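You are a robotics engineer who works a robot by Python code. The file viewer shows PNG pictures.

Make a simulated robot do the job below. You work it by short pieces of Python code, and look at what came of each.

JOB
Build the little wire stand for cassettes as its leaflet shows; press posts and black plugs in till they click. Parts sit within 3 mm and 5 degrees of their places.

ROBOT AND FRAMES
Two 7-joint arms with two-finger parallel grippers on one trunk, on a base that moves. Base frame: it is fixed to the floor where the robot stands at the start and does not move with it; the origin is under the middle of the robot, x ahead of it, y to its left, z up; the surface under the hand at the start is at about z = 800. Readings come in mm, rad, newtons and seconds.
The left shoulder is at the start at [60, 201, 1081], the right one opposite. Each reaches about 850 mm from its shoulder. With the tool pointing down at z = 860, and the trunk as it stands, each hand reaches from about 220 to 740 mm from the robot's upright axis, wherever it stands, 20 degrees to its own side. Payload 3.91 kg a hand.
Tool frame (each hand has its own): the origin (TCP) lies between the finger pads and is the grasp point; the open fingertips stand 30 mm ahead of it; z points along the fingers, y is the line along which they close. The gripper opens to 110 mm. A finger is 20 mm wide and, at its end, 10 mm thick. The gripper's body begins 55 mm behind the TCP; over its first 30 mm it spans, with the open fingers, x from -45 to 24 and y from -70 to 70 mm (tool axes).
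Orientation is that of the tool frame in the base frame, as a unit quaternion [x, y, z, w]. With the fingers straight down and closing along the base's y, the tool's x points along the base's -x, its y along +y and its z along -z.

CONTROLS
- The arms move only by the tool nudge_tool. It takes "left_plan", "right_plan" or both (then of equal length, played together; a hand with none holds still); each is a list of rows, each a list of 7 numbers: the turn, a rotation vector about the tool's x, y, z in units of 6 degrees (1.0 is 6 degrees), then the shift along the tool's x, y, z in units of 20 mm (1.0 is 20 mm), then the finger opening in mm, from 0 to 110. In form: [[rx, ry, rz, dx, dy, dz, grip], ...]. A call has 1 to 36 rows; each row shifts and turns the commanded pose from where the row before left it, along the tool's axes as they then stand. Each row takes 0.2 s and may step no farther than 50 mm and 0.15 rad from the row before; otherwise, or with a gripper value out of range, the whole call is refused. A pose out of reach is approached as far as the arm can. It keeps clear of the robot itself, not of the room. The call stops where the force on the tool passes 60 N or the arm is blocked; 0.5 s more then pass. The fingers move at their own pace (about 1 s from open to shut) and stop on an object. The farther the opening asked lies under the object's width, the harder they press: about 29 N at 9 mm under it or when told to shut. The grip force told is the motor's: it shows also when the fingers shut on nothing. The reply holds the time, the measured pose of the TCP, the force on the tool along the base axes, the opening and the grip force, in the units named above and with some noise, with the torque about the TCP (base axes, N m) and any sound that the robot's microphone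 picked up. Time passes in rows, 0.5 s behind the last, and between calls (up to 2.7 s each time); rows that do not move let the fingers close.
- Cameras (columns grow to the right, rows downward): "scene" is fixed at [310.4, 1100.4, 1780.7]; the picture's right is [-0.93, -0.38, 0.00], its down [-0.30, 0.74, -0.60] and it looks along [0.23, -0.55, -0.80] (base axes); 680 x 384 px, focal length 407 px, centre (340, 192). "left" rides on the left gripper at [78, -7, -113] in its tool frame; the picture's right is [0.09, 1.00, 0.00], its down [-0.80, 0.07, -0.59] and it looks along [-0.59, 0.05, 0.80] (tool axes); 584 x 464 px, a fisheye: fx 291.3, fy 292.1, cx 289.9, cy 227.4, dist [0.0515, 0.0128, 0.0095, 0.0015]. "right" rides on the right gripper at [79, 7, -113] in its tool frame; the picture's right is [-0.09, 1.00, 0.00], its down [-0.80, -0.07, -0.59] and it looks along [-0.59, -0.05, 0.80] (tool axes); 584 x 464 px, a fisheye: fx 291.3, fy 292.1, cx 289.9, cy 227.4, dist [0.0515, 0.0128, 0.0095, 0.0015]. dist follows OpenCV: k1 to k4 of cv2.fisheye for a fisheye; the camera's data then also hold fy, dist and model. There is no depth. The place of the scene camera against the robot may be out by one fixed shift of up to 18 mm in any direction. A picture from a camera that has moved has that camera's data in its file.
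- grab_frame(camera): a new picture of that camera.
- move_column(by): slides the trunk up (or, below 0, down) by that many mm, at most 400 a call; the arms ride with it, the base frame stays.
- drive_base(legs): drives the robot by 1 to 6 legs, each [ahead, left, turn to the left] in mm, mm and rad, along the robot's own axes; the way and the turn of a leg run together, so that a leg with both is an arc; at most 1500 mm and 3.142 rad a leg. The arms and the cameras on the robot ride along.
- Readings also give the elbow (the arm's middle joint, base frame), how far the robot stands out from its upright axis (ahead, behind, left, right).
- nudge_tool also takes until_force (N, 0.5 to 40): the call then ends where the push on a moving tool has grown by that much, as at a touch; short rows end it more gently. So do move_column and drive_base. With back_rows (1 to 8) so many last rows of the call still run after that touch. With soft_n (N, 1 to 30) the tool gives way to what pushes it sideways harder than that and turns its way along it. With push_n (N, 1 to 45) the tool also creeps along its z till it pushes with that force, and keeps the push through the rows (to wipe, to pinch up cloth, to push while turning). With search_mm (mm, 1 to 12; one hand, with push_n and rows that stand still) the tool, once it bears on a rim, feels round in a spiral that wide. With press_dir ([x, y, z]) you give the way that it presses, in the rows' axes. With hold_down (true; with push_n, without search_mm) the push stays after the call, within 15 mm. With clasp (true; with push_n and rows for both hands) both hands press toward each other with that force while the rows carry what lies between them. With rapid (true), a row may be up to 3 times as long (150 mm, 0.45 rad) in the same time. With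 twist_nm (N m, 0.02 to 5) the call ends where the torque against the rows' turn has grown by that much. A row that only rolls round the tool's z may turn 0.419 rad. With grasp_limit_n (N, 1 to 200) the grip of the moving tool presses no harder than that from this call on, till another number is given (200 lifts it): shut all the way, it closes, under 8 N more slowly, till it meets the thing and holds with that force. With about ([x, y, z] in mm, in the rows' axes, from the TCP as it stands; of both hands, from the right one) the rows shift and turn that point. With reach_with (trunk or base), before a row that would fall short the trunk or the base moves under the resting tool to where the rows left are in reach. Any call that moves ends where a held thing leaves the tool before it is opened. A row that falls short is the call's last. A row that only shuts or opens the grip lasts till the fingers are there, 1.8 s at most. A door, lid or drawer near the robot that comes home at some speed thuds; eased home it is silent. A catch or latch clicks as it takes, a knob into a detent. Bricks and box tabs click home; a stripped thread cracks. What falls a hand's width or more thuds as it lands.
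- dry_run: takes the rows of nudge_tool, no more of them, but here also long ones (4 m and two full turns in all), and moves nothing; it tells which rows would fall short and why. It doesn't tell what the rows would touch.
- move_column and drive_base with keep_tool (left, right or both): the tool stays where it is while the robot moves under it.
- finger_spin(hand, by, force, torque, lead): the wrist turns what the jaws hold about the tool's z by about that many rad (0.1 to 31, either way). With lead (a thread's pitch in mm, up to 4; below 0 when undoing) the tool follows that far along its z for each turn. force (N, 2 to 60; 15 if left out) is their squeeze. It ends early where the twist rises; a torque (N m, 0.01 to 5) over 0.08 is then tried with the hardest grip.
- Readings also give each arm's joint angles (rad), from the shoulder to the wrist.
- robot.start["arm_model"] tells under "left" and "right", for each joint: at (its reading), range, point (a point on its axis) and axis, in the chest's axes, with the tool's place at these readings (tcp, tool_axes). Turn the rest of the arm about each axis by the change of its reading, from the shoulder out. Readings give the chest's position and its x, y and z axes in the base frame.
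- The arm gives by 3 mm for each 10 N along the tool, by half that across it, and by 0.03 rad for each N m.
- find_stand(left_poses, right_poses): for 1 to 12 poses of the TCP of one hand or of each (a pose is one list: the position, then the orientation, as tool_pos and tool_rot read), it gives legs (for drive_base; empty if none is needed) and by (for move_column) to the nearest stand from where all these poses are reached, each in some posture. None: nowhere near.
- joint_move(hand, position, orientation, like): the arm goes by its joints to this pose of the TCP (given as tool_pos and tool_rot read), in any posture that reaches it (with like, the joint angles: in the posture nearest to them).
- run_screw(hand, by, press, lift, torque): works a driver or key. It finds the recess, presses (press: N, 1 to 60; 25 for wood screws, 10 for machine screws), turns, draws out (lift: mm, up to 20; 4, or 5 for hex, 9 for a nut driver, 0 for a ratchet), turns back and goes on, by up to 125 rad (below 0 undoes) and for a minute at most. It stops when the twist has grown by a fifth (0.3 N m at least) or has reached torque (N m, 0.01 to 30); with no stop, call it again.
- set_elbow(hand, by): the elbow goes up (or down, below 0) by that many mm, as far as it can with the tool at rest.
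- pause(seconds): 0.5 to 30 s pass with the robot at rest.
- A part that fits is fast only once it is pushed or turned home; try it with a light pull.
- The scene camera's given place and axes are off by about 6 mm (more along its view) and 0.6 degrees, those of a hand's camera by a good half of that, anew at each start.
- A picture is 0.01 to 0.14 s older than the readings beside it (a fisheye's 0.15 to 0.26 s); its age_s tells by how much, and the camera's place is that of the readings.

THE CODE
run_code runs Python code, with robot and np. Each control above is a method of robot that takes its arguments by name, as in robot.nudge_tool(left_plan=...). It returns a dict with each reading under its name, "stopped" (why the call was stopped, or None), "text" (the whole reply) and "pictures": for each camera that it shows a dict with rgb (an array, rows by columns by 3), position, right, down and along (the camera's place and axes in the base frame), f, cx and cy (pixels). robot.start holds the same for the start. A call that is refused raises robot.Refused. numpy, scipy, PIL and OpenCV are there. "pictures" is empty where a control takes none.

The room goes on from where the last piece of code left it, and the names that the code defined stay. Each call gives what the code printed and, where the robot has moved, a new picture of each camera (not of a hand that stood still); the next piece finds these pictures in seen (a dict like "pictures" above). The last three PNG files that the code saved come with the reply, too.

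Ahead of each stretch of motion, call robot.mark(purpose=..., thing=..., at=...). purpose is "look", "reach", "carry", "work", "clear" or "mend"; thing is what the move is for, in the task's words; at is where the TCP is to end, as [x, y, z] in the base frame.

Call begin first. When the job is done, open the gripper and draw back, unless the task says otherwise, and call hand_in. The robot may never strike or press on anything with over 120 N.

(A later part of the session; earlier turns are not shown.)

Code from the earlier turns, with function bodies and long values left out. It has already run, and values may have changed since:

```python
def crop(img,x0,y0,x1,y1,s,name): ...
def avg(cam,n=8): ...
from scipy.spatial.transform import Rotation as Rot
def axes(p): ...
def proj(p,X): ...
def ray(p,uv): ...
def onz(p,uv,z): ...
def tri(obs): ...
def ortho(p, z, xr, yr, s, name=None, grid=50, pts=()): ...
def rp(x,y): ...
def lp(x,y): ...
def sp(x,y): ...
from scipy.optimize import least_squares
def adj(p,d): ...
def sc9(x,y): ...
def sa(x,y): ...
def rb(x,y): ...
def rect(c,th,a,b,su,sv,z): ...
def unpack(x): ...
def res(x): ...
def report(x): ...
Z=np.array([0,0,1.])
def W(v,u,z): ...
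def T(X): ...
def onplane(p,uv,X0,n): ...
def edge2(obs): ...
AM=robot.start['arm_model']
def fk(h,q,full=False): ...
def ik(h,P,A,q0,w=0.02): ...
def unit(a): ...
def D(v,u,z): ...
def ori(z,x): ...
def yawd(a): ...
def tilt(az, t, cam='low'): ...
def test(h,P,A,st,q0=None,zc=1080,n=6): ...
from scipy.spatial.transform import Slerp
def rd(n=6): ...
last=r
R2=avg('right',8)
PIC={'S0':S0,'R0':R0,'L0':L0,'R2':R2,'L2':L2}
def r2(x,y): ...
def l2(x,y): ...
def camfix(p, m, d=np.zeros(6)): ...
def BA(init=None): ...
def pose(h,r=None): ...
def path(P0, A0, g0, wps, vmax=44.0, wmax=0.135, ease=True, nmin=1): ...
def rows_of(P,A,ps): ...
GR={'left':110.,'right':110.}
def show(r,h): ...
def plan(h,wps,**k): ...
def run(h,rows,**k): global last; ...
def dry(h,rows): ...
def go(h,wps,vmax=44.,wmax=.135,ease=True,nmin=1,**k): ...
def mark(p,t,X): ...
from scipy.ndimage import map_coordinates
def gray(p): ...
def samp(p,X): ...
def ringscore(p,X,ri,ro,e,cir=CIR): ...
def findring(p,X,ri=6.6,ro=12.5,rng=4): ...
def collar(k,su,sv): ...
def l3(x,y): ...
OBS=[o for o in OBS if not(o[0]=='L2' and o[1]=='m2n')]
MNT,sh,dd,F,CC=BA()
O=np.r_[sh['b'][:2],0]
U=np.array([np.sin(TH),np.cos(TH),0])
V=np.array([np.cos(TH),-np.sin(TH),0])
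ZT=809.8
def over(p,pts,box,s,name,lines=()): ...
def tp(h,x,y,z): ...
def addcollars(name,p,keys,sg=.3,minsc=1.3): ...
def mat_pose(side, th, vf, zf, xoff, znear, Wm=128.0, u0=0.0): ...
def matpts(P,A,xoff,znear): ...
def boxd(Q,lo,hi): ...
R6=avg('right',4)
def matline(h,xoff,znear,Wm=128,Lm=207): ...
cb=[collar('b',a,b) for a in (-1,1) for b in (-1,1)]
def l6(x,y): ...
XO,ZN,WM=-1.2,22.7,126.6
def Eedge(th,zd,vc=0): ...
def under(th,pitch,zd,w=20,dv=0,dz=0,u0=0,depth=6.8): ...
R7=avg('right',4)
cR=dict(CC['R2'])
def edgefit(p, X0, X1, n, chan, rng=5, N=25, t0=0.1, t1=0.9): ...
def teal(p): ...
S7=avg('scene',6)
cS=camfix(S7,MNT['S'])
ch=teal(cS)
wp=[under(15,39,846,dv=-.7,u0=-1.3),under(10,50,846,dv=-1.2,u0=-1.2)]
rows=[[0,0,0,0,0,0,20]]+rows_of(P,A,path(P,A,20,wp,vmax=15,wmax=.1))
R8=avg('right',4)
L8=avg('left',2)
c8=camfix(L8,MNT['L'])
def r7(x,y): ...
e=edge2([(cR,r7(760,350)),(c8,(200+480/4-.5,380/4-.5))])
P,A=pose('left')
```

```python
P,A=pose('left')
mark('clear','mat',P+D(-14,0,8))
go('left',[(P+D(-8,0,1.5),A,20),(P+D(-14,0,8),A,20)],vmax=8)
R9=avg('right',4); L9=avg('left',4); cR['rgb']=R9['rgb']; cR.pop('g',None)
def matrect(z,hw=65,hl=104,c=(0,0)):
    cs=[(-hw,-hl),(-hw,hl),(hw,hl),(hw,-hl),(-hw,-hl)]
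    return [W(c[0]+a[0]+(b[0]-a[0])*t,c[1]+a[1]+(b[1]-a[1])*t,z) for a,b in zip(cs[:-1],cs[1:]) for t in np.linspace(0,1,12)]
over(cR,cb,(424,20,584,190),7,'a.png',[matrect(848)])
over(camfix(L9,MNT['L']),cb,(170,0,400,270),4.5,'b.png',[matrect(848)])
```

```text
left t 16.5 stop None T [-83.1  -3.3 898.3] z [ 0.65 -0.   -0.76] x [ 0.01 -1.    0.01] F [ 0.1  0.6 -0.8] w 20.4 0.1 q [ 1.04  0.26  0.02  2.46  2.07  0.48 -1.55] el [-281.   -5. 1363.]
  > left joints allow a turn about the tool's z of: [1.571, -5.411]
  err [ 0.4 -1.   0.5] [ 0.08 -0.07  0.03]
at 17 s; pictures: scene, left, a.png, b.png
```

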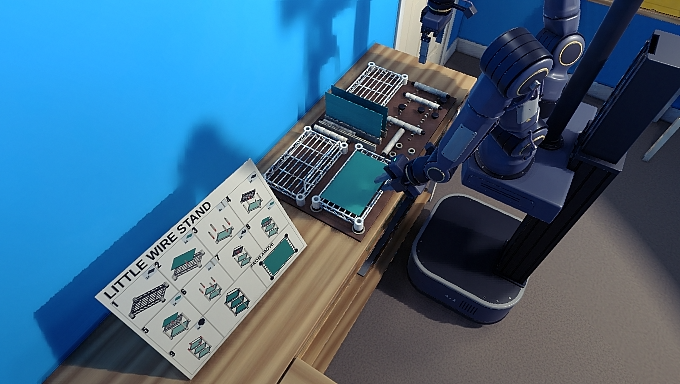

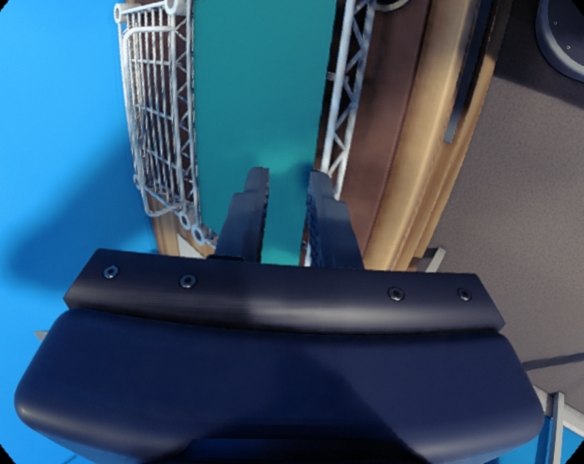

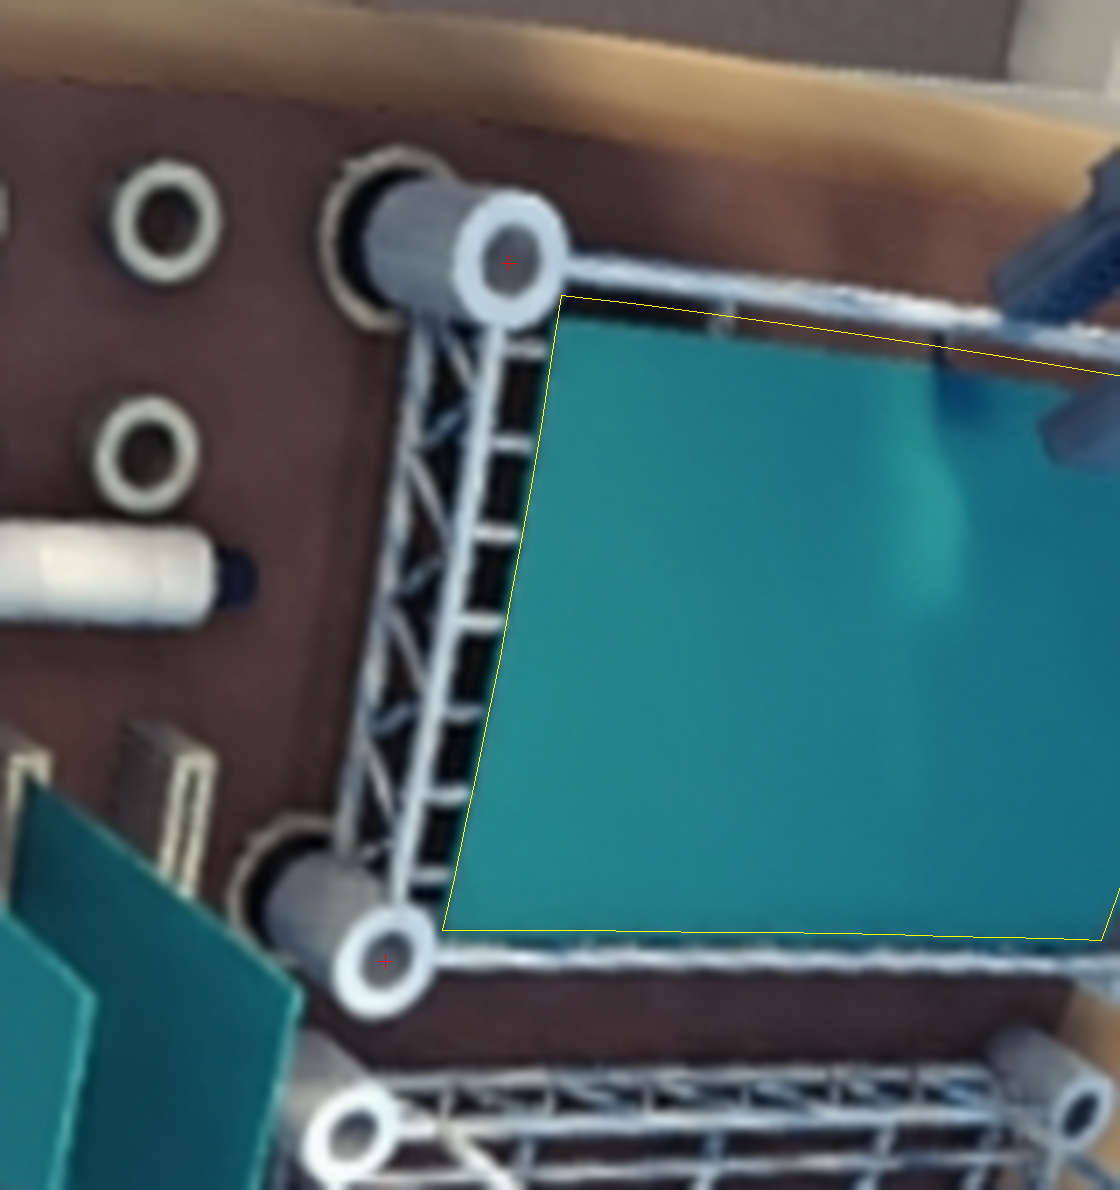

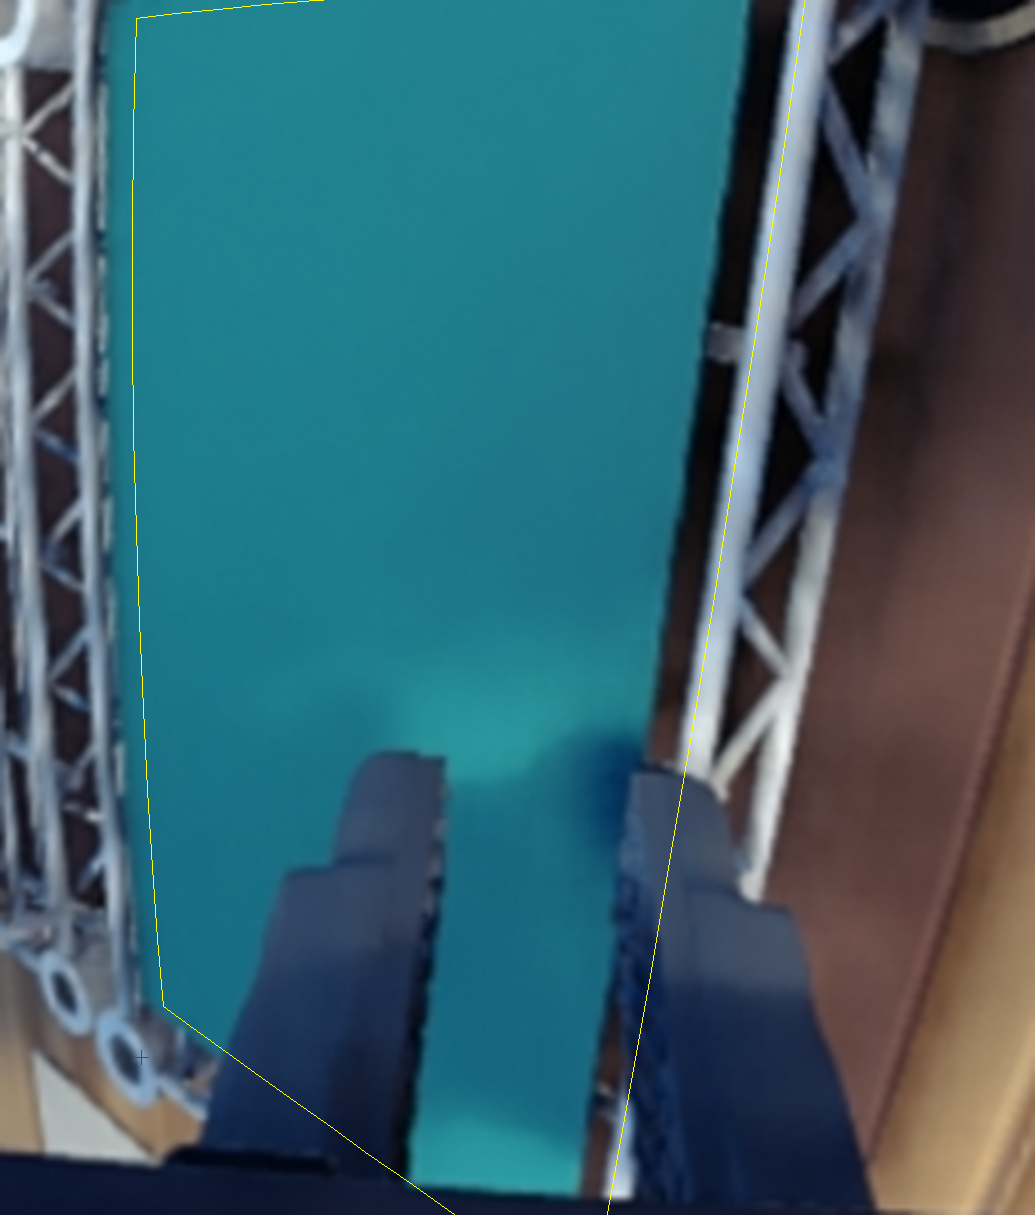

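```python
def locate(p,name,pts,w=.25,prior=(1.5,.004)):
    # correct the reading of one picture from known rings
    c=camfix(p,MNT[name]); ob=[]
    for X in pts:
        uv=proj(c,X)
        if not(8<uv[0]<p['rgb'].shape[1]-8 and 8<uv[1]<p['rgb'].shape[0]-8): continue
        Xn,uv,sc_=findring(c,X,6.6,12.75)
        if sc_>1.35: ob.append((X,uv))
    def f(d):
        q=camfix(p,MNT[name],d); return np.r_[np.concatenate([(proj(q,X)-uv)/w for X,uv in ob]),d[:3]/prior[0],d[3:]/prior[1]]
    s=least_squares(f,np.zeros(6),loss='soft_l1'); print('located',len(ob),'d',np.array([V,U,Z])@s.x[:3],np.degrees(np.array([V,U,Z])@s.x[3:]),'res',np.abs(s.fun[:-6]).max()*w)
    return camfix(p,MNT[name],s.x)
allc=[collar(k,a,b) for k in 'bmt' for a in (-1,1) for b in (-1,1)]
cR=locate(R9,'R',allc)
def matedges(c,z,segs,rng=7):
    ch=teal(c)
    for nm,(a,b,n) in segs.items():
        e=edgefit(c,W(*a,z),W(*b,z),D(*n,0),ch,rng); base=np.dot(a,n)
        print(nm,(base+np.median(e)).round(1),'first/last',(base+np.median(e[:8])).round(1),(base+np.median(e[-8:])).round(1))
matedges(cR,848,{'near':((-64,-100),(-64,0),(-1,0)),'far':((64,-100),(64,40),(1,0)),'right':((-60,-104),(60,-104),(0,-1))})
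S9=avg('scene',8); cS=locate(S9,'S',allc)
matedges(cS,848,{'near':((-64,20),(-64,100),(-1,0)),'far':((64,-100),(64,100),(1,0)),'right':((-60,-104),(60,-104),(0,-1)),'left':((-60,104),(60,104),(0,1))})
over(cS,cb,(300,135,420,245),10,'a.png',[matrect(848,64)])
```

```text
located 8 d [ 0.57  2.15 -1.49] [-0.2   0.13 -0.05] res 0.24152726793630563
near 60.3 first/last 60.5 60.3
far 66.8 first/last 66.8 66.7
right 105.8 first/last 105.7 105.8
located 8 d [ 0.11 -0.38 -0.15] [-0.01  0.    0.03] res 0.26636971565545764
near 60.5 first/last 60.4 61.3
far 67.4 first/last 67.6 67.3
right 104.4 first/last 104.6 104.3
left 104.2 first/last 104.3 103.8
at 17 s; pictures: a.png
```

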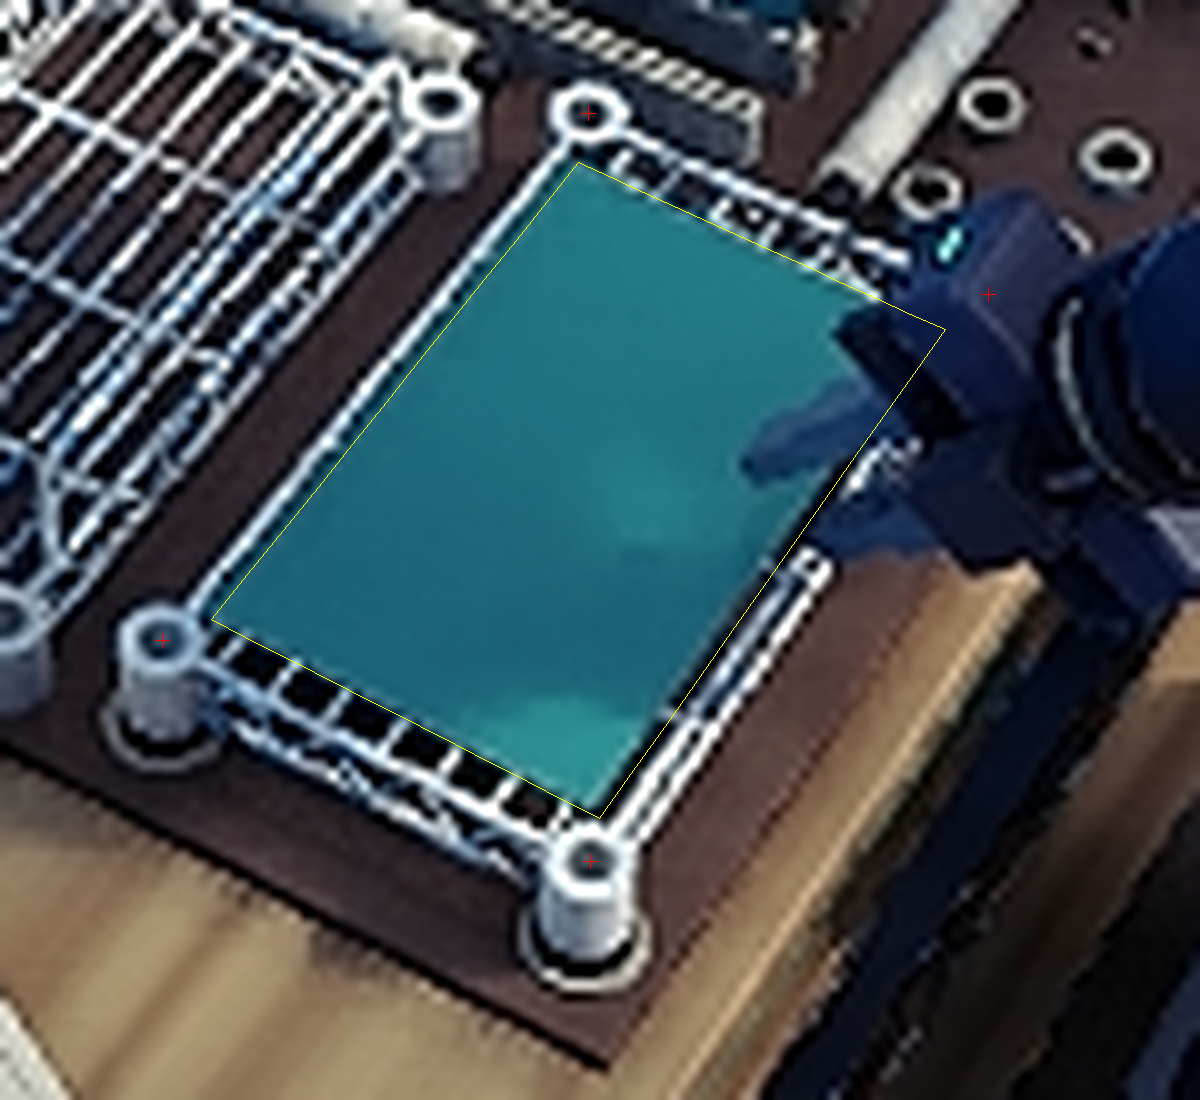

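```python
P,A=pose('left')
mark('mend','mat',P+D(37,2.5,-15))
go('left',[(P+D(25,2,-2),A,20),(P+D(40,3,-11),A,20)],vmax=18)
P,A=pose('left')
r=run('left',rows_of(P,A,[(P-Z*1.5*i,A,20) for i in range(1,8)]),until_force=2)
print(T(tp('left',0,20.2,30)))
```

```text
left t 17.6 stop None T [-43.2   0.1 888.2] z [ 0.64 -0.01 -0.77] x [ 0.   -1.    0.01] F [ 0.3 -0.4  0.6] w 20.4 0.0 q [ 0.92  0.35  0.02  2.38  2.24  0.44 -1.62] el [-254.    6. 1348.]
  > left joints allow a turn about the tool's z of: [1.571, -5.236]
  err [-0.   0.4  0.9] [-0.16  0.14 -0.06]
left t 19.2 stop stopped in row 5 (left hand): the force on the tool changed by as much as was asked; the commanded pose now lies on the row's line, as far along as the tool got T [-42.2   0.2 882. ] z [ 0.64 -0.   -0.77] x [ 0.01 -1.    0.01] F [-0.4 -0.4  0.7] w 20.3 0.0 q [ 0.91  0.37  0.01  2.37  2.26  0.46 -1.64] el [-250.   11. 1343.]
  > left joints allow a turn about the tool's z of: [1.571, -5.236]
  > stopped in row 5 (left hand): the force on the tool changed by as much as was asked; the commanded pose now lies on the row's line, as far along as the tool got
[-38.36  -0.12 846.04]
at 19 s; pictures: scene, left
```

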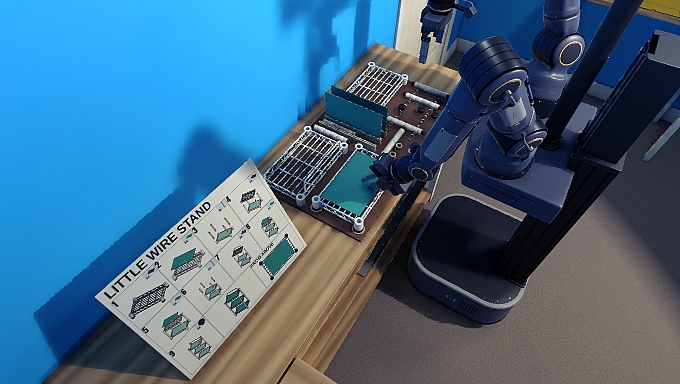

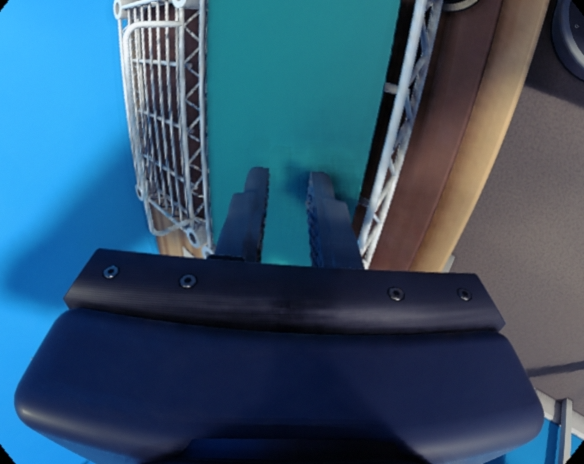

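```python
P,A=pose('left')
r=run('left',rows_of(P,A,[(P+D(-.3,0,-.8),A,20),(P+D(-1.8,0,-.8),A,20),(P+D(-3.4,0,-.8),A,20)]))
R9=avg('right',4); cR=locate(R9,'R',allc)
matedges(cR,848,{'near':((-64,-100),(-64,-30),(-1,0)),'far':((64,-100),(64,40),(1,0)),'right':((-60,-104),(60,-104),(0,-1))})
```

```text
left t 20.1 stop None T [-45.1   1.  882.3] z [ 0.64  0.   -0.77] x [ 0. -1.  0.] F [-0.3  0.9  2.9] w 20.4 0.0 q [ 0.91  0.37  0.    2.38  2.27  0.47 -1.66] el [-250.   11. 1343.]
  > left joints allow a turn about the tool's z of: [1.571, -5.411]
located 8 d [ 0.62  2.24 -1.52] [-0.21  0.12 -0.06] res 0.2197590693042457
near 62.4 first/last 62.5 62.3
far 65.2 first/last 65.1 65.2
right 105.9 first/last 105.9 105.9
at 20 s; pictures: scene
```

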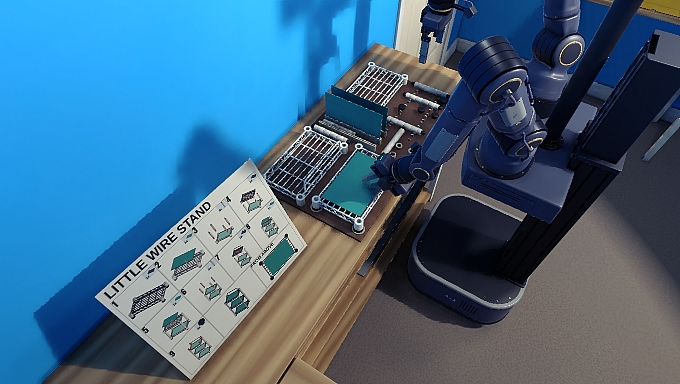

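```python
def postfit(c,A0,B0,r=9.5,t0=.2,t1=.8):
    # A0,B0: rough ends of the white body; returns corrected ends (same height), width
    g=gray(c); a=unit(B0-A0); n=np.cross(Z,a); s_=np.arange(-5,5.01,.1); ts=np.linspace(t0,t1,21); mid=[];wd=[]
    for t in ts:
        X=A0+(B0-A0)*t; d=X-c['position']; d=unit(d-a*(d@a)); m=np.cross(d,a); m*=np.sign(m@n); e=[]
        for sg in (1,-1):
            uv=proj(c,X+sg*(r+s_[:,None])*m); f=map_coordinates(g,[uv[:,1],uv[:,0]],order=3); e.append(r+s_[(-np.gradient(f)).argmax()])
        mid.append((e[0]-e[1])/2/(m@n)); wd.append(e[0]+e[1])
    mid=np.array(mid); ok=np.abs(mid-np.median(mid))<1.5; k=np.polyfit(ts[ok],mid[ok],1)
    A1=A0+n*k[1]; B1=B0+n*(k[0]+k[1]); ends=[]
    for X,sg in ((A1,-1),(B1,1)):
        d=c['position']-X; m=unit(d-a*(d@a)); s2=np.arange(-7,7.01,.1)
        uv=proj(c,X+m*r+sg*s2[:,None]*a); f=map_coordinates(g,[uv[:,1],uv[:,0]],order=3); ends.append(X+sg*a*s2[(-np.gradient(f)).argmax()])
    return ends[0],ends[1],np.median(wd)
ZP=ZT+9.5
PS={'P1':((-56,-530),(68,-530)),'P2':((-56,-458),(68,-458)),'P3':((-56,-313),(68,-313)),'P4':((0,-284),(0,-160))}
for k,(a,b) in PS.items():
    for cn in {'P1':['R0','R2','L2'],'P2':['R0','R2','L2'],'P3':['R0','R2','L2'],'P4':['R2','L2','L3']}[k]:
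        A1,B1,w=postfit(CC[cn],W(*a,ZP),W(*b,ZP)); print(k,cn,T(A1)[:2].round(1),T(B1)[:2].round(1),round(np.linalg.norm(B1-A1),1),round(w,1))
crop(R2['rgb'],160,35,400,180,6,'a.png')
```

```text
P1 R0 [ -59.8 -530.5] [  67.4 -531.3] 127.2 18.7
P1 R2 [ -59.6 -529.5] [  66.1 -529.8] 125.7 19.3
P1 L2 [ -60.1 -530.9] [  66.4 -530.6] 126.5 19.5
P2 R0 [ -59.3 -458.4] [  66.5 -458.8] 125.8 19.2
P2 R2 [ -59.4 -458. ] [  66.5 -458.1] 125.9 18.1
P2 L2 [ -59.7 -460.8] [  66.8 -461. ] 126.5 15.9
P3 R0 [ -60.  -313.5] [  67.1 -313.9] 127.1 18.6
P3 R2 [ -59.6 -313.6] [  66.3 -313.8] 125.9 19.0
P3 L2 [ -59.8 -314.7] [  66.4 -315.9] 126.2 17.6
P4 R2 [  -1.4 -287.5] [  -0.3 -161. ] 126.5 19.1
P4 L2 [  -1.6 -287.5] [  -0.3 -161.6] 125.9 18.6
P4 L3 [  -2. -287.] [  -0.6 -161.5] 125.5 19.2
at 20 s; pictures: a.png
```

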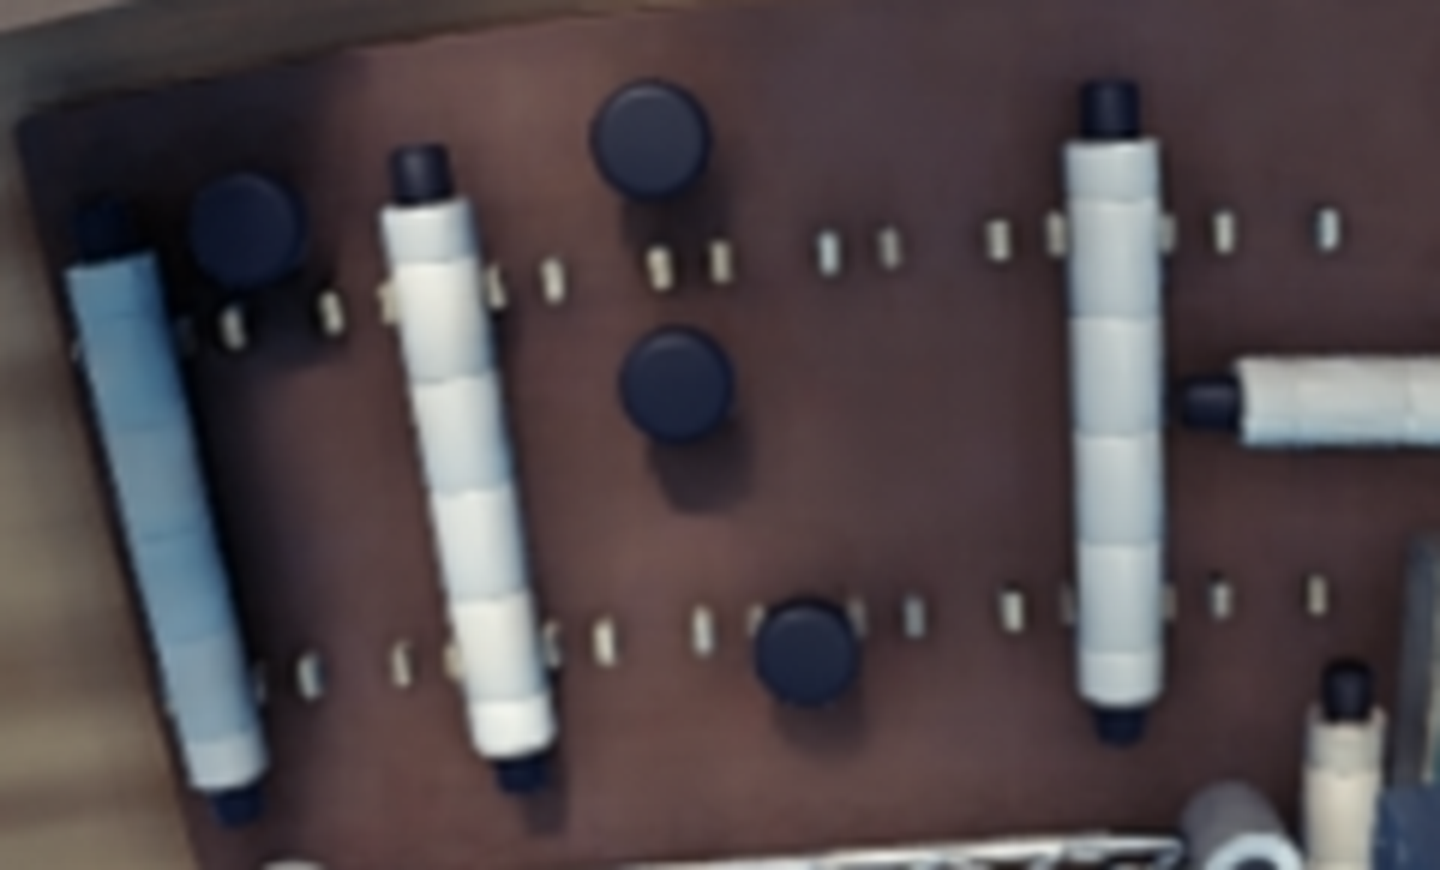

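```python
CMD={h:pose(h) for h in ('left','right')}
def apply_rows(P,A,rows):
    for r_ in rows:
        P=P+A@np.array(r_[3:6])*20; A=A@Rot.from_rotvec(np.array(r_[:3])*np.radians(6)).as_matrix()
    return P,A
def upd(h,rows,r,al=.5):
    P,A=pose(h,r)
    if r['stopped']: CMD[h]=(P,A); return
    Pc,Ac=apply_rows(*CMD[h],rows)
    CMD[h]=(Pc+al*(P-Pc),Rot.from_rotvec(al*Rot.from_matrix(A@Ac.T).as_rotvec()).as_matrix()@Ac)
def plan(h,wps,**k):
    P,A=CMD[h]; return rows_of(P,A,path(P,A,GR[h],wps,**k))
def run(h,rows,al=.5,**k):
    global last
    r=robot.nudge_tool(**{h+'_plan':rows},**k); last=r; GR[h]=rows[-1][6]; upd(h,rows,r,al); show(r,h); return r
def run2(lr,rr,**k):
    global last
    n=max(len(lr),len(rr)); lr=lr+[[0]*6+[lr[-1][6]]]*(n-len(lr)); rr=rr+[[0]*6+[rr[-1][6]]]*(n-len(rr))
    r=robot.nudge_tool(left_plan=lr,right_plan=rr,**k); last=r
    for h,rw in (('left',lr),('right',rr)): GR[h]=rw[-1][6]; upd(h,rw,r); show(r,h)
    return r
def err(h,P0,A0):
    P,A=pose(h); print('  err',(np.array([V,U,Z])@(P-P0)).round(1),np.degrees(np.array([V,U,Z])@Rot.from_matrix(A@A0.T).as_rotvec()).round(2))
def jpath(h,ps,q0=None):
    q=np.array(last[h+'_joint angles']) if q0 is None else q0; Rc=np.array(last['chest axes']).T; c=np.array(last['chest position'])
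    for P,A,g in ps:
        q,e,ea=ik(h,Rc.T@(P-c),Rc.T@A,q,0.03); print(T(P).round(0),q.round(2),round(e,1),round(ea,1))
    return q
TT=35
def pickpose(az,axpt,t=TT,clear=1.5):
    # axpt: point (v,u) of the post's axis on the tool's z axis
    A=tilt(az,t,'high'); tr=np.radians(t); h_=clear+30*np.cos(tr)+10*np.sin(tr); zt=(h_-9.5)/np.cos(tr)
    return W(*axpt,ZT+9.5)-A[:,2]*zt,A
Pp,Ap=pickpose(89.4,(-1.3,-244))
P,A=CMD['left']
sl=Slerp([0,1],Rot.from_matrix([A,Ap])); print(np.degrees(Rot.from_matrix(A.T@Ap).magnitude()))
Ph=Pp+D(0,-6,32)
wp=[(P+D(-4,0,25),A,22),(W(-75,-110,965),sl(.4).as_matrix(),28),(W(-45,-250,940),sl(.9).as_matrix(),30),(Ph,Ap,30)]
ps=path(P+D(-1.3,0,0),A,20,wp); jpath('left',ps)
lr=rows_of(P,A,[(P+D(-1.3,0,0),A,20),(P+D(-1.3,0,0),A,20)]+ps)
Pr,Ar=CMD['right']; rr=plan('right',[(W(-100,-750,1110),tilt(0,0),110)])
print(robot.dry_run(right_plan=rr)['text'],len(rr)); dry('left',lr)
```

```text
167.48293008155184
[-49.   1. 907.] [ 0.94  0.27  0.05  2.39  2.13  0.4  -1.5 ] 0.0 0.0
[-53.  -2. 921.] [ 0.93  0.22  0.04  2.44  2.26  0.43 -1.49] 0.0 0.0
[-57.  -9. 932.] [ 0.89  0.18  0.03  2.5   2.43  0.47 -1.51] 0.0 0.0
[-61. -20. 941.] [ 0.84  0.14  0.03  2.57  2.63  0.52 -1.55] 0.0 0.0
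[-65. -34. 949.] [ 0.7   0.11 -0.04  2.6   2.81  0.52 -1.53] 6.0 1.5
[-68. -49. 955.] [-0.45  0.17 -1.12  2.6   2.81  0.5  -1.25] 17.6 4.3
[-71. -66. 960.] [-0.93  0.4  -1.49  2.6   2.81  0.45 -0.86] 26.4 6.6
[-73. -82. 963.] [-1.12  0.68 -1.54  2.6   2.81  0.38 -0.42] 30.7 8.0
[-75. -97. 964.] [-1.27  0.93 -1.51  2.6   2.81  0.29 -0.01] 30.2 8.2
[ -75. -111.  965.] [-1.37  1.1  -1.45  2.6   2.81  0.2   0.33] 25.8 7.2
[ -75. -124.  965.] [-1.46  1.19 -1.4   2.6   2.81  0.12  0.59] 19.2 5.5
[ -74. -137.  964.] [-1.53  1.24 -1.35  2.6   2.81  0.05  0.8 ] 11.1 3.2
[ -73. -151.  964.] [-1.59  1.25 -1.31  2.6   2.81 -0.01  0.99] 2.0 0.6
[ -71. -165.  962.] [-1.62  1.22 -1.26  2.55  2.81 -0.15  1.15] 0.0 0.0
[ -69. -178.  961.] [-1.61  1.19 -1.2   2.48  2.81 -0.29  1.29] 0.0 0.0
[ -67. -192.  959.] [-1.59  1.15 -1.15  2.42  2.81 -0.41  1.43] 0.0 0.0
[ -64. -205.  956.] [-1.55  1.11 -1.09  2.35  2.81 -0.52  1.57] 0.0 0.0
[ -60. -218.  953.] [-1.5   1.08 -1.03  2.28  2.81 -0.62  1.7 ] 0.0 0.0
[ -56. -229.  949.] [-1.44  1.04 -0.97  2.22  2.81 -0.7   1.82] 0.0 0.0
[ -51. -240.  945.] [-1.37  1.02 -0.91  2.16  2.81 -0.77  1.95] 0.0 0.0
[ -46. -249.  941.] [-1.3   0.99 -0.85  2.1   2.81 -0.82  2.07] 0.0 0.0
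[ -33. -257.  923.] [-1.19  1.01 -0.77  2.03  2.81 -0.84  2.19] 0.0 0.0
[ -11. -263.  888.] [-1.05  1.08 -0.68  1.93  2.81 -0.81  2.31] 0.0 0.0
[  -1. -266.  874.] [-0.99  1.11 -0.65  1.89  2.81 -0.81  2.35] 0.0 0.0
every row is in reach 10
dry 26 left hand would fall short: row 8, 9, 10, 11, 12, 13, 14, 15, 16, 17, 18, 19, 20, 21, 22, 23, 24 (row 8: joint 4, 5 at its end (1 is at the shoulder); short by 15.0 mm and 0.122 rad; the last pose is in reach with the trunk moved by -450.0 mm; with reach_with the robot looks for a place from which the rows are in reach)
at 20 s; pictures: scene
```

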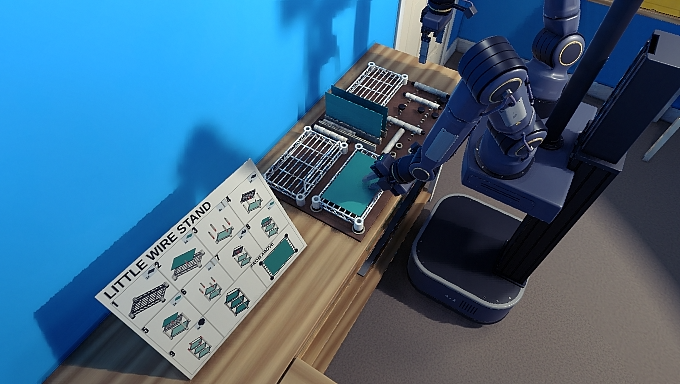

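```python
def chest(): return np.array(last['chest axes']).T,np.array(last['chest position'])
def wfk(h,q):
    Rc,c=chest(); P,A=fk(h,q); return Rc@P+c,Rc@A
def wik(h,P,A,q0,w=.03):
    Rc,c=chest(); return ik(h,Rc.T@(P-c),Rc.T@A,np.array(q0,float),w)
print(np.array(last['chest axes']), wfk('left',last['left_joint angles'])[0],pose('left')[0])
```

```text
[[ 0.99 -0.17 -0.  ]
 [ 0.17  0.99 -0.  ]
 [ 0.    0.    1.  ]] [483.4  391.96 884.23] [485.6 393.3 882.3]
at 20 s; pictures: none, as the robot has not moved
```

```python
QN={'left':np.array([.3,.6,.1,1.9,0,.6,0]),'right':np.array([-.3,.6,-.1,1.9,0,.6,0])}
def freeori(h,q0,Ps,Aend,qend,fix={}):
    # orientations for the positions Ps (last one has Aend) that make the joint path short
    n=len(Ps); Rc,c=chest(); lo,hi=np.array(AM[h]['range']).T; q0=np.array(q0,float)
    qend=wik(h,Ps[-1],Aend,qend,.02)[0]
    def f(x):
        Q=np.vstack([q0,x.reshape(n,7)]); r=[(np.diff(Q,axis=0)*[1,1,1,1,.6,.8,.6]).ravel(),.25*(Q[1:,2]-QN[h][2])]
        Ap=wfk(h,q0)[1]
        for i in range(n):
            p,a=wfk(h,Q[i+1]); r.append((p-Ps[i])/8); r.append(1.5*Rot.from_matrix(Ap.T@a).as_rotvec()); Ap=a
            if i==n-1 or i in fix: r.append(20*Rot.from_matrix(a@(Aend if i==n-1 else fix[i]).T).as_rotvec())
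        return np.concatenate(r)
    x0=np.clip(np.array([q0+(qend-q0)*(i+1)/n for i in range(n)]),lo+.16,hi-.16).ravel()
    s=least_squares(f,x0,bounds=(np.tile(lo+.15,n),np.tile(hi-.15,n)),max_nfev=40); Q=s.x.reshape(n,7)
    for i in range(n): print(T(Ps[i]).round(0),Q[i].round(2),(np.array([V,U,Z])@wfk(h,Q[i])[1][:,2]).round(2))
    return [wfk(h,q)[1] for q in Q[:-1]]+[Aend]
import time; t0=time.time()
Ps=[W(-44,-10,925),W(-42,-70,960),W(-42,-140,972),W(-40,-205,965),W(-30,-250,935),Ph]
As=freeori('left',last['left_joint angles'],Ps,Ap,[-.16,1,.2,1.95,-1.2,1.2,-.15])
print(time.time()-t0)
wp=[(p_,a_,g) for p_,a_,g in zip(Ps,As,[22,26,30,30,30,30])]
ps=path(P+D(-1.3,0,0),A,20,[(P+D(-1.3,0,10),A,20)]+wp)
lr=rows_of(P,A,[(P+D(-1.3,0,0),A,20),(P+D(-1.3,0,0),A,20)]+ps); dry('left',lr)
```

```text
[-44. -10. 925.] [ 0.8   0.23 -0.13  2.3   1.38  0.48 -1.25] [ 0.61 -0.19 -0.77]
[-42. -70. 960.] [ 0.57  0.13 -0.14  2.24  0.66  0.58 -0.88] [ 0.42 -0.38 -0.83]
[ -42. -140.  972.] [ 0.27  0.16 -0.07  2.18  0.12  0.72 -0.56] [ 0.11 -0.37 -0.92]
[ -40. -205.  965.] [-0.05  0.33  0.01  2.1  -0.27  0.87 -0.34] [-0.13 -0.13 -0.98]
[ -30. -250.  935.] [-0.29  0.61  0.07  2.   -0.61  1.03 -0.26] [-0.16  0.23 -0.96]
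[  -1. -266.  874.] [-0.44  0.96  0.05  1.89 -0.98  1.14 -0.27] [ 0.    0.57 -0.82]
1.0967693328857422
dry 29 left hand would fall short: row 24, 25, 26, 27, 28, 29 (row 24: the arm would meet the other arm; short by 12.0 mm and 0.14 rad; the last pose is in reach with the trunk moved by -450.0 mm; with reach_with the robot looks for a place from which the rows are in reach)
at 20 s; pictures: scene
```

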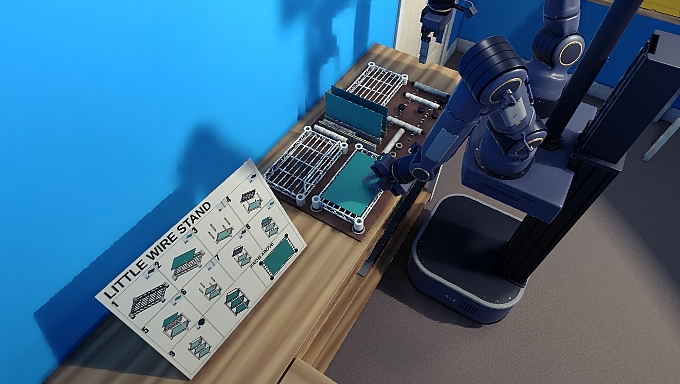

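```python
def boxpts(lo,hi,st=8):
    g=[np.linspace(a,b,max(2,int(np.ceil((b-a)/st))+1)) for a,b in zip(lo,hi)]
    Q=np.stack(np.meshgrid(*g,indexing='ij'),-1).reshape(-1,3); m=((Q==np.array(lo))|(Q==np.array(hi))).any(1); return Q[m]
an=np.linspace(0,2*np.pi,24,endpoint=False)
BODY=np.vstack([boxpts([-45,-70,-85],[24,70,-55]),boxpts([-48,-70,-135],[45,70,-85]),boxpts([50,-30,-140],[102,30,-95])]+[np.stack([48*np.cos(an),48*np.sin(an),0*an+z],1) for z in range(-255,-130,12)])
def fing(w): return np.vstack([boxpts([-10,w/2,10],[10,w/2+10,30],5),boxpts([-12,w/2,-55],[12,w/2+18,10],6),boxpts([-10,-w/2-10,10],[10,-w/2,30],5),boxpts([-12,-w/2-18,-55],[12,-w/2,10],6)])
OB={'M1':([36,-239,800],[244,-233,940]),'M2':([36,-202,800],[244,-197,940]),'slots':([31,-242,800],[248,-159,836]),'base':([-83,-133,800],[83,133,852.5]),'rail':([115,-92,800],[121,112,888]),'top':([105,-123,800],[271,143,840]),'mid':([95,-538,800],[261,-272,840]),'tray':([-113,-710,700],[330,800,810]),'wall':([320,-2000,0],[400,2000,3000]),'leaf':([20,235,800],[320,660,1090])}
def clr(ps,held=None,skip=(),thr=25):
    B=np.array([V,U,Z]); out={}
    for i,(P,A,g) in enumerate(ps):
        for nm,pts in (('body',BODY),('fing',fing(max(g,19) if held is not None else g)),('held',held)):
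            if pts is None: continue
            Q=(P+pts@A.T-O)@B.T
            for k,(lo,hi) in OB.items():
                if k in skip: continue
                d=boxd(Q,lo,hi)
                if d<thr and d<out.get((nm,k),(1e9,))[0]: out[(nm,k)]=(round(float(d),1),i)
    print('clear',len(ps),out)
clr(ps+[(Pp,Ap,30)])
n=len(lr); rr2=rr+[[0]*6+[110]]*(n-len(rr))
print(robot.dry_run(left_plan=lr,right_plan=rr2)['text'])
```

```text
clear 28 {('fing', 'base'): (9.6, 0), ('fing', 'M1'): (6.9, 27), ('fing', 'slots'): (4.9, 27), ('fing', 'tray'): (1.3, 27)}
every row is in reach
at 20 s; pictures: scene
```

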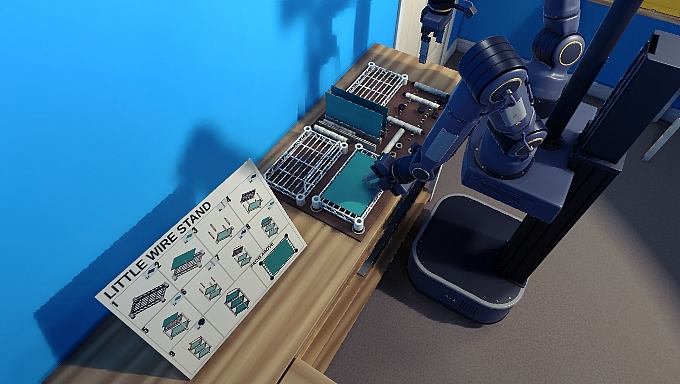

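```python
for r_ in lr: r_[6]=min(r_[6],26.)
mark('reach','post',Pp)
run2(lr,rr2); err('left',Ph,Ap)
La=avg('left',4); Sa=avg('scene',8)
cS=locate(Sa,'S',allc)
matedges(cS,848,{'near':((-64,-100),(-64,100),(-1,0)),'far':((64,-100),(64,100),(1,0)),'right':((-60,-104),(60,-104),(0,-1)),'left':((-60,104),(60,104),(0,1))})
c=camfix(La,MNT['L'])
A1,B1,w=postfit(c,W(-1.7,-287.3,ZP),W(-.4,-161.3,ZP),t0=.5,t1=.95); print(T(A1),T(B1),w)
over(c,cb+[F['ring3'],F['ring4'],F['ring1'],F['ring2']],(130,0,450,270),4,'a.png',[[W(-1.7,-287.3,ZP),W(-1,-224,ZP),W(-.4,-161.3,ZP)]])
```

```text
left t 27.1 stop None T [  -3.7 -266.   873.7] z [ 0.01  0.57 -0.82] x [0.01 0.82 0.57] F [0.  0.3 0. ] w 25.4 0.0 q [-0.35  0.96  0.17  1.91 -1.05  1.21 -0.22] el [ -66. -210. 1296.]
  > left joints allow a turn about the tool's z of: [2.967, -4.538]
  > right joints allow a turn about the tool's z of: [3.142, -3.491]
right t 27.1 stop None T [ -99.4 -750.8 1110.6] z [-0. -0. -1.] x [-1.  0.  0.] F [ 0.3 -0.  -0.1] w 109.8 0.0 q [-0.34 -0.25 -0.5   1.96 -0.48  1.37 -0.07] el [-408. -729. 1375.]
  > left joints allow a turn about the tool's z of: [2.967, -4.538]
  > right joints allow a turn about the tool's z of: [3.142, -3.491]
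  err [-2.3 -0.4  0.1] [-0.03 -0.07 -0.12]
located 9 d [ 0.33 -0.3  -0.29] [-0.01 -0.01  0.01] res 0.21930883651685917
near 64.9 first/last 63.9 67.2
far 63.8 first/last 64.1 64.2
right 104.7 first/last 104.4 105.5
left 103.6 first/last 103.9 103.5
[  -1.2  -285.61  819.3 ] [   0.18 -159.11  819.3 ] 19.499999999999964
at 27 s; pictures: scene, right, left, a.png
```

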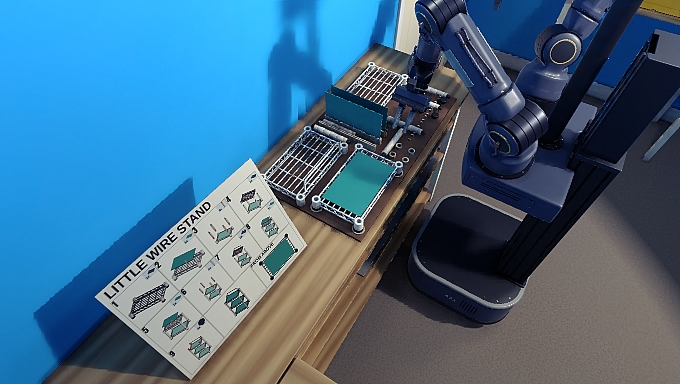

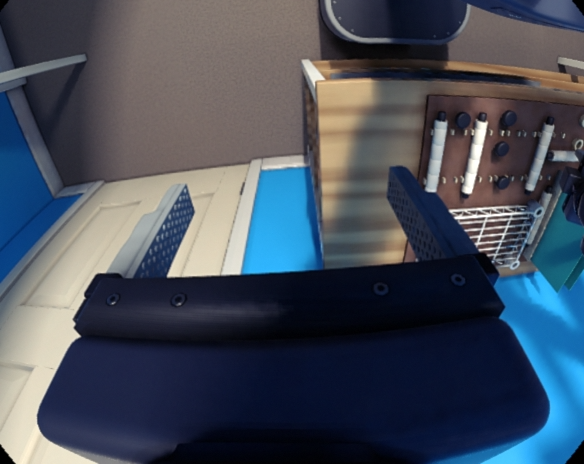

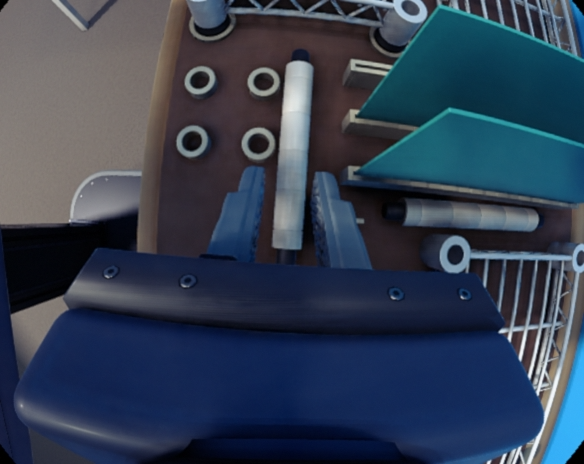

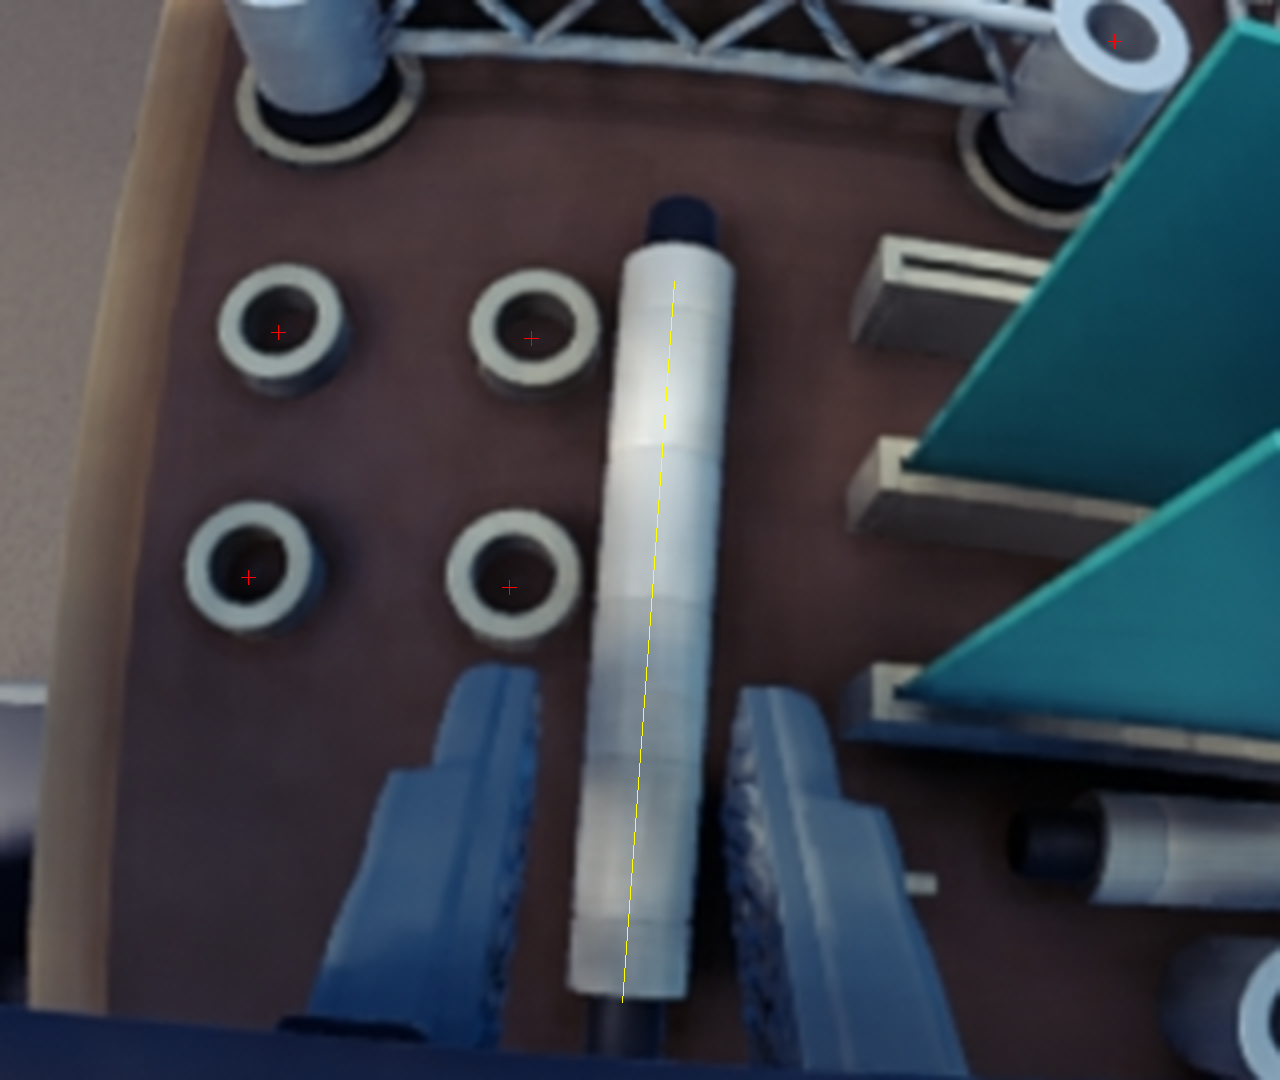

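```python
go('left',[(Pp+Z*3,Ap,26)],vmax=18)
P,A=CMD['left']
r=run('left',rows_of(P,A,[(Pp+Z*(3-1.2*i),Ap,26) for i in range(1,7)]),until_force=2.5)
print('low corner',T(tp('left',-10,0,30)))
```

```text
left t 27.9 stop None T [  -1.1 -260.2  845. ] z [ 0.01  0.57 -0.82] x [0.01 0.82 0.57] F [ 1.6 -0.3  0.1] w 25.4 0.0 q [-0.33  1.03  0.13  1.9  -1.1   1.16 -0.18] el [ -54. -216. 1276.]
  > left joints allow a turn about the tool's z of: [2.967, -4.538]
  err [ 0.3 -0.6  0.4] [-0.06  0.06  0.01]
left t 29.7 stop stopped in row 6 (left hand): the force on the tool changed by as much as was asked; the commanded pose now lies on the row's line, as far along as the tool got T [  -3.2 -259.1  839.3] z [ 0.01  0.57 -0.82] x [0.01 0.82 0.57] F [-0.3 -1.   2.3] w 25.4 0.1 q [-0.33  1.04  0.13  1.9  -1.11  1.15 -0.17] el [ -52. -219. 1273.]
  > left joints allow a turn about the tool's z of: [2.967, -4.538]
  > stopped in row 6 (left hand): the force on the tool changed by as much as was asked; the commanded pose now lies on the row's line, as far along as the tool got
low corner [  -3.06 -250.11  809.  ]
at 30 s; pictures: scene, left
```

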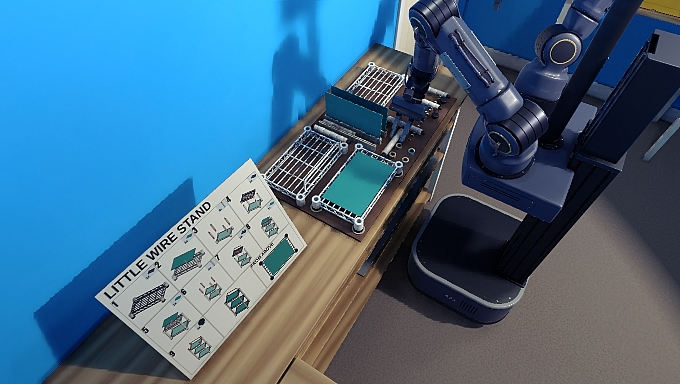

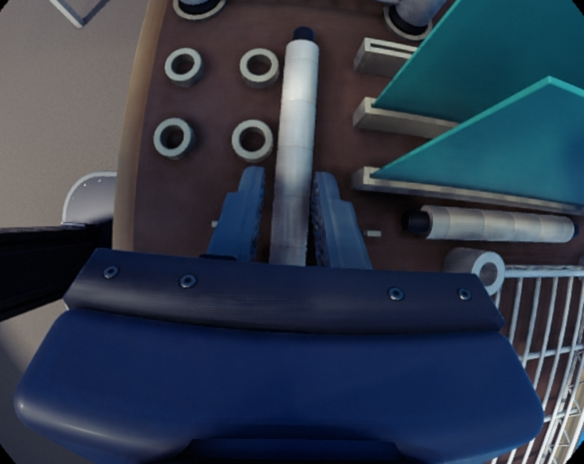

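```python
Lb=avg('left',4); PIC['Lb']=Lb; c=camfix(Lb,MNT['L'])
for n in ('ring1','ring2','ring3','ring4'):
    X,uv,sc_=findring(c,F[n],7.0,11.3); print(n,T(X)-T(F[n]),sc_); OBS.append(('Lb',n,uv,.3))
A1,B1,w=postfit(c,W(-1.7,-287.3,ZP),W(-.4,-161.3,ZP),t0=.5,t1=.95); print(T(A1),T(B1),w)
P,A=pose('left'); print('axis in tool',A.T@(A1-P),A.T@(B1-P))
ZT=809.5; ZP=ZT+9.5
P,A=CMD['left']
run('left',rows_of(P,A,[(P+D(.8,0,1.8),A,26)])+[[0,0,0,0,0,0,0],[0,0,0,0,0,0,0]])
Lc=avg('left',4); Gp=pose('left'); Gc=CMD['left']
crop(Lc['rgb'],220,0,380,270,5,'a.png')
```

```text
ring1 [-2.14  2.36  0.  ] 1.8361293490041226
ring2 [-1.95  3.25  0.  ] 1.8807794915880454
ring3 [-0.54  2.45  0.  ] 1.8507400179972215
ring4 [-0.65  3.27  0.  ] 1.8778186330920557
[  -1.85 -283.7   819.3 ] [  -0.52 -158.2   819.3 ] 19.599999999999962
axis in tool [-31.57   1.61   2.29] [71.19  1.43 74.35]
left t 30.7 stop None T [  -2.  -259.6  840.5] z [ 0.01  0.57 -0.82] x [0.01 0.82 0.57] F [ 0.1 -0.3 -0.3] w 17.7 28.9 q [-0.33  1.04  0.13  1.89 -1.11  1.15 -0.18] el [ -55. -219. 1275.]
  > left joints allow a turn about the tool's z of: [2.967, -4.538]
at 31 s; pictures: scene, left, a.png
```

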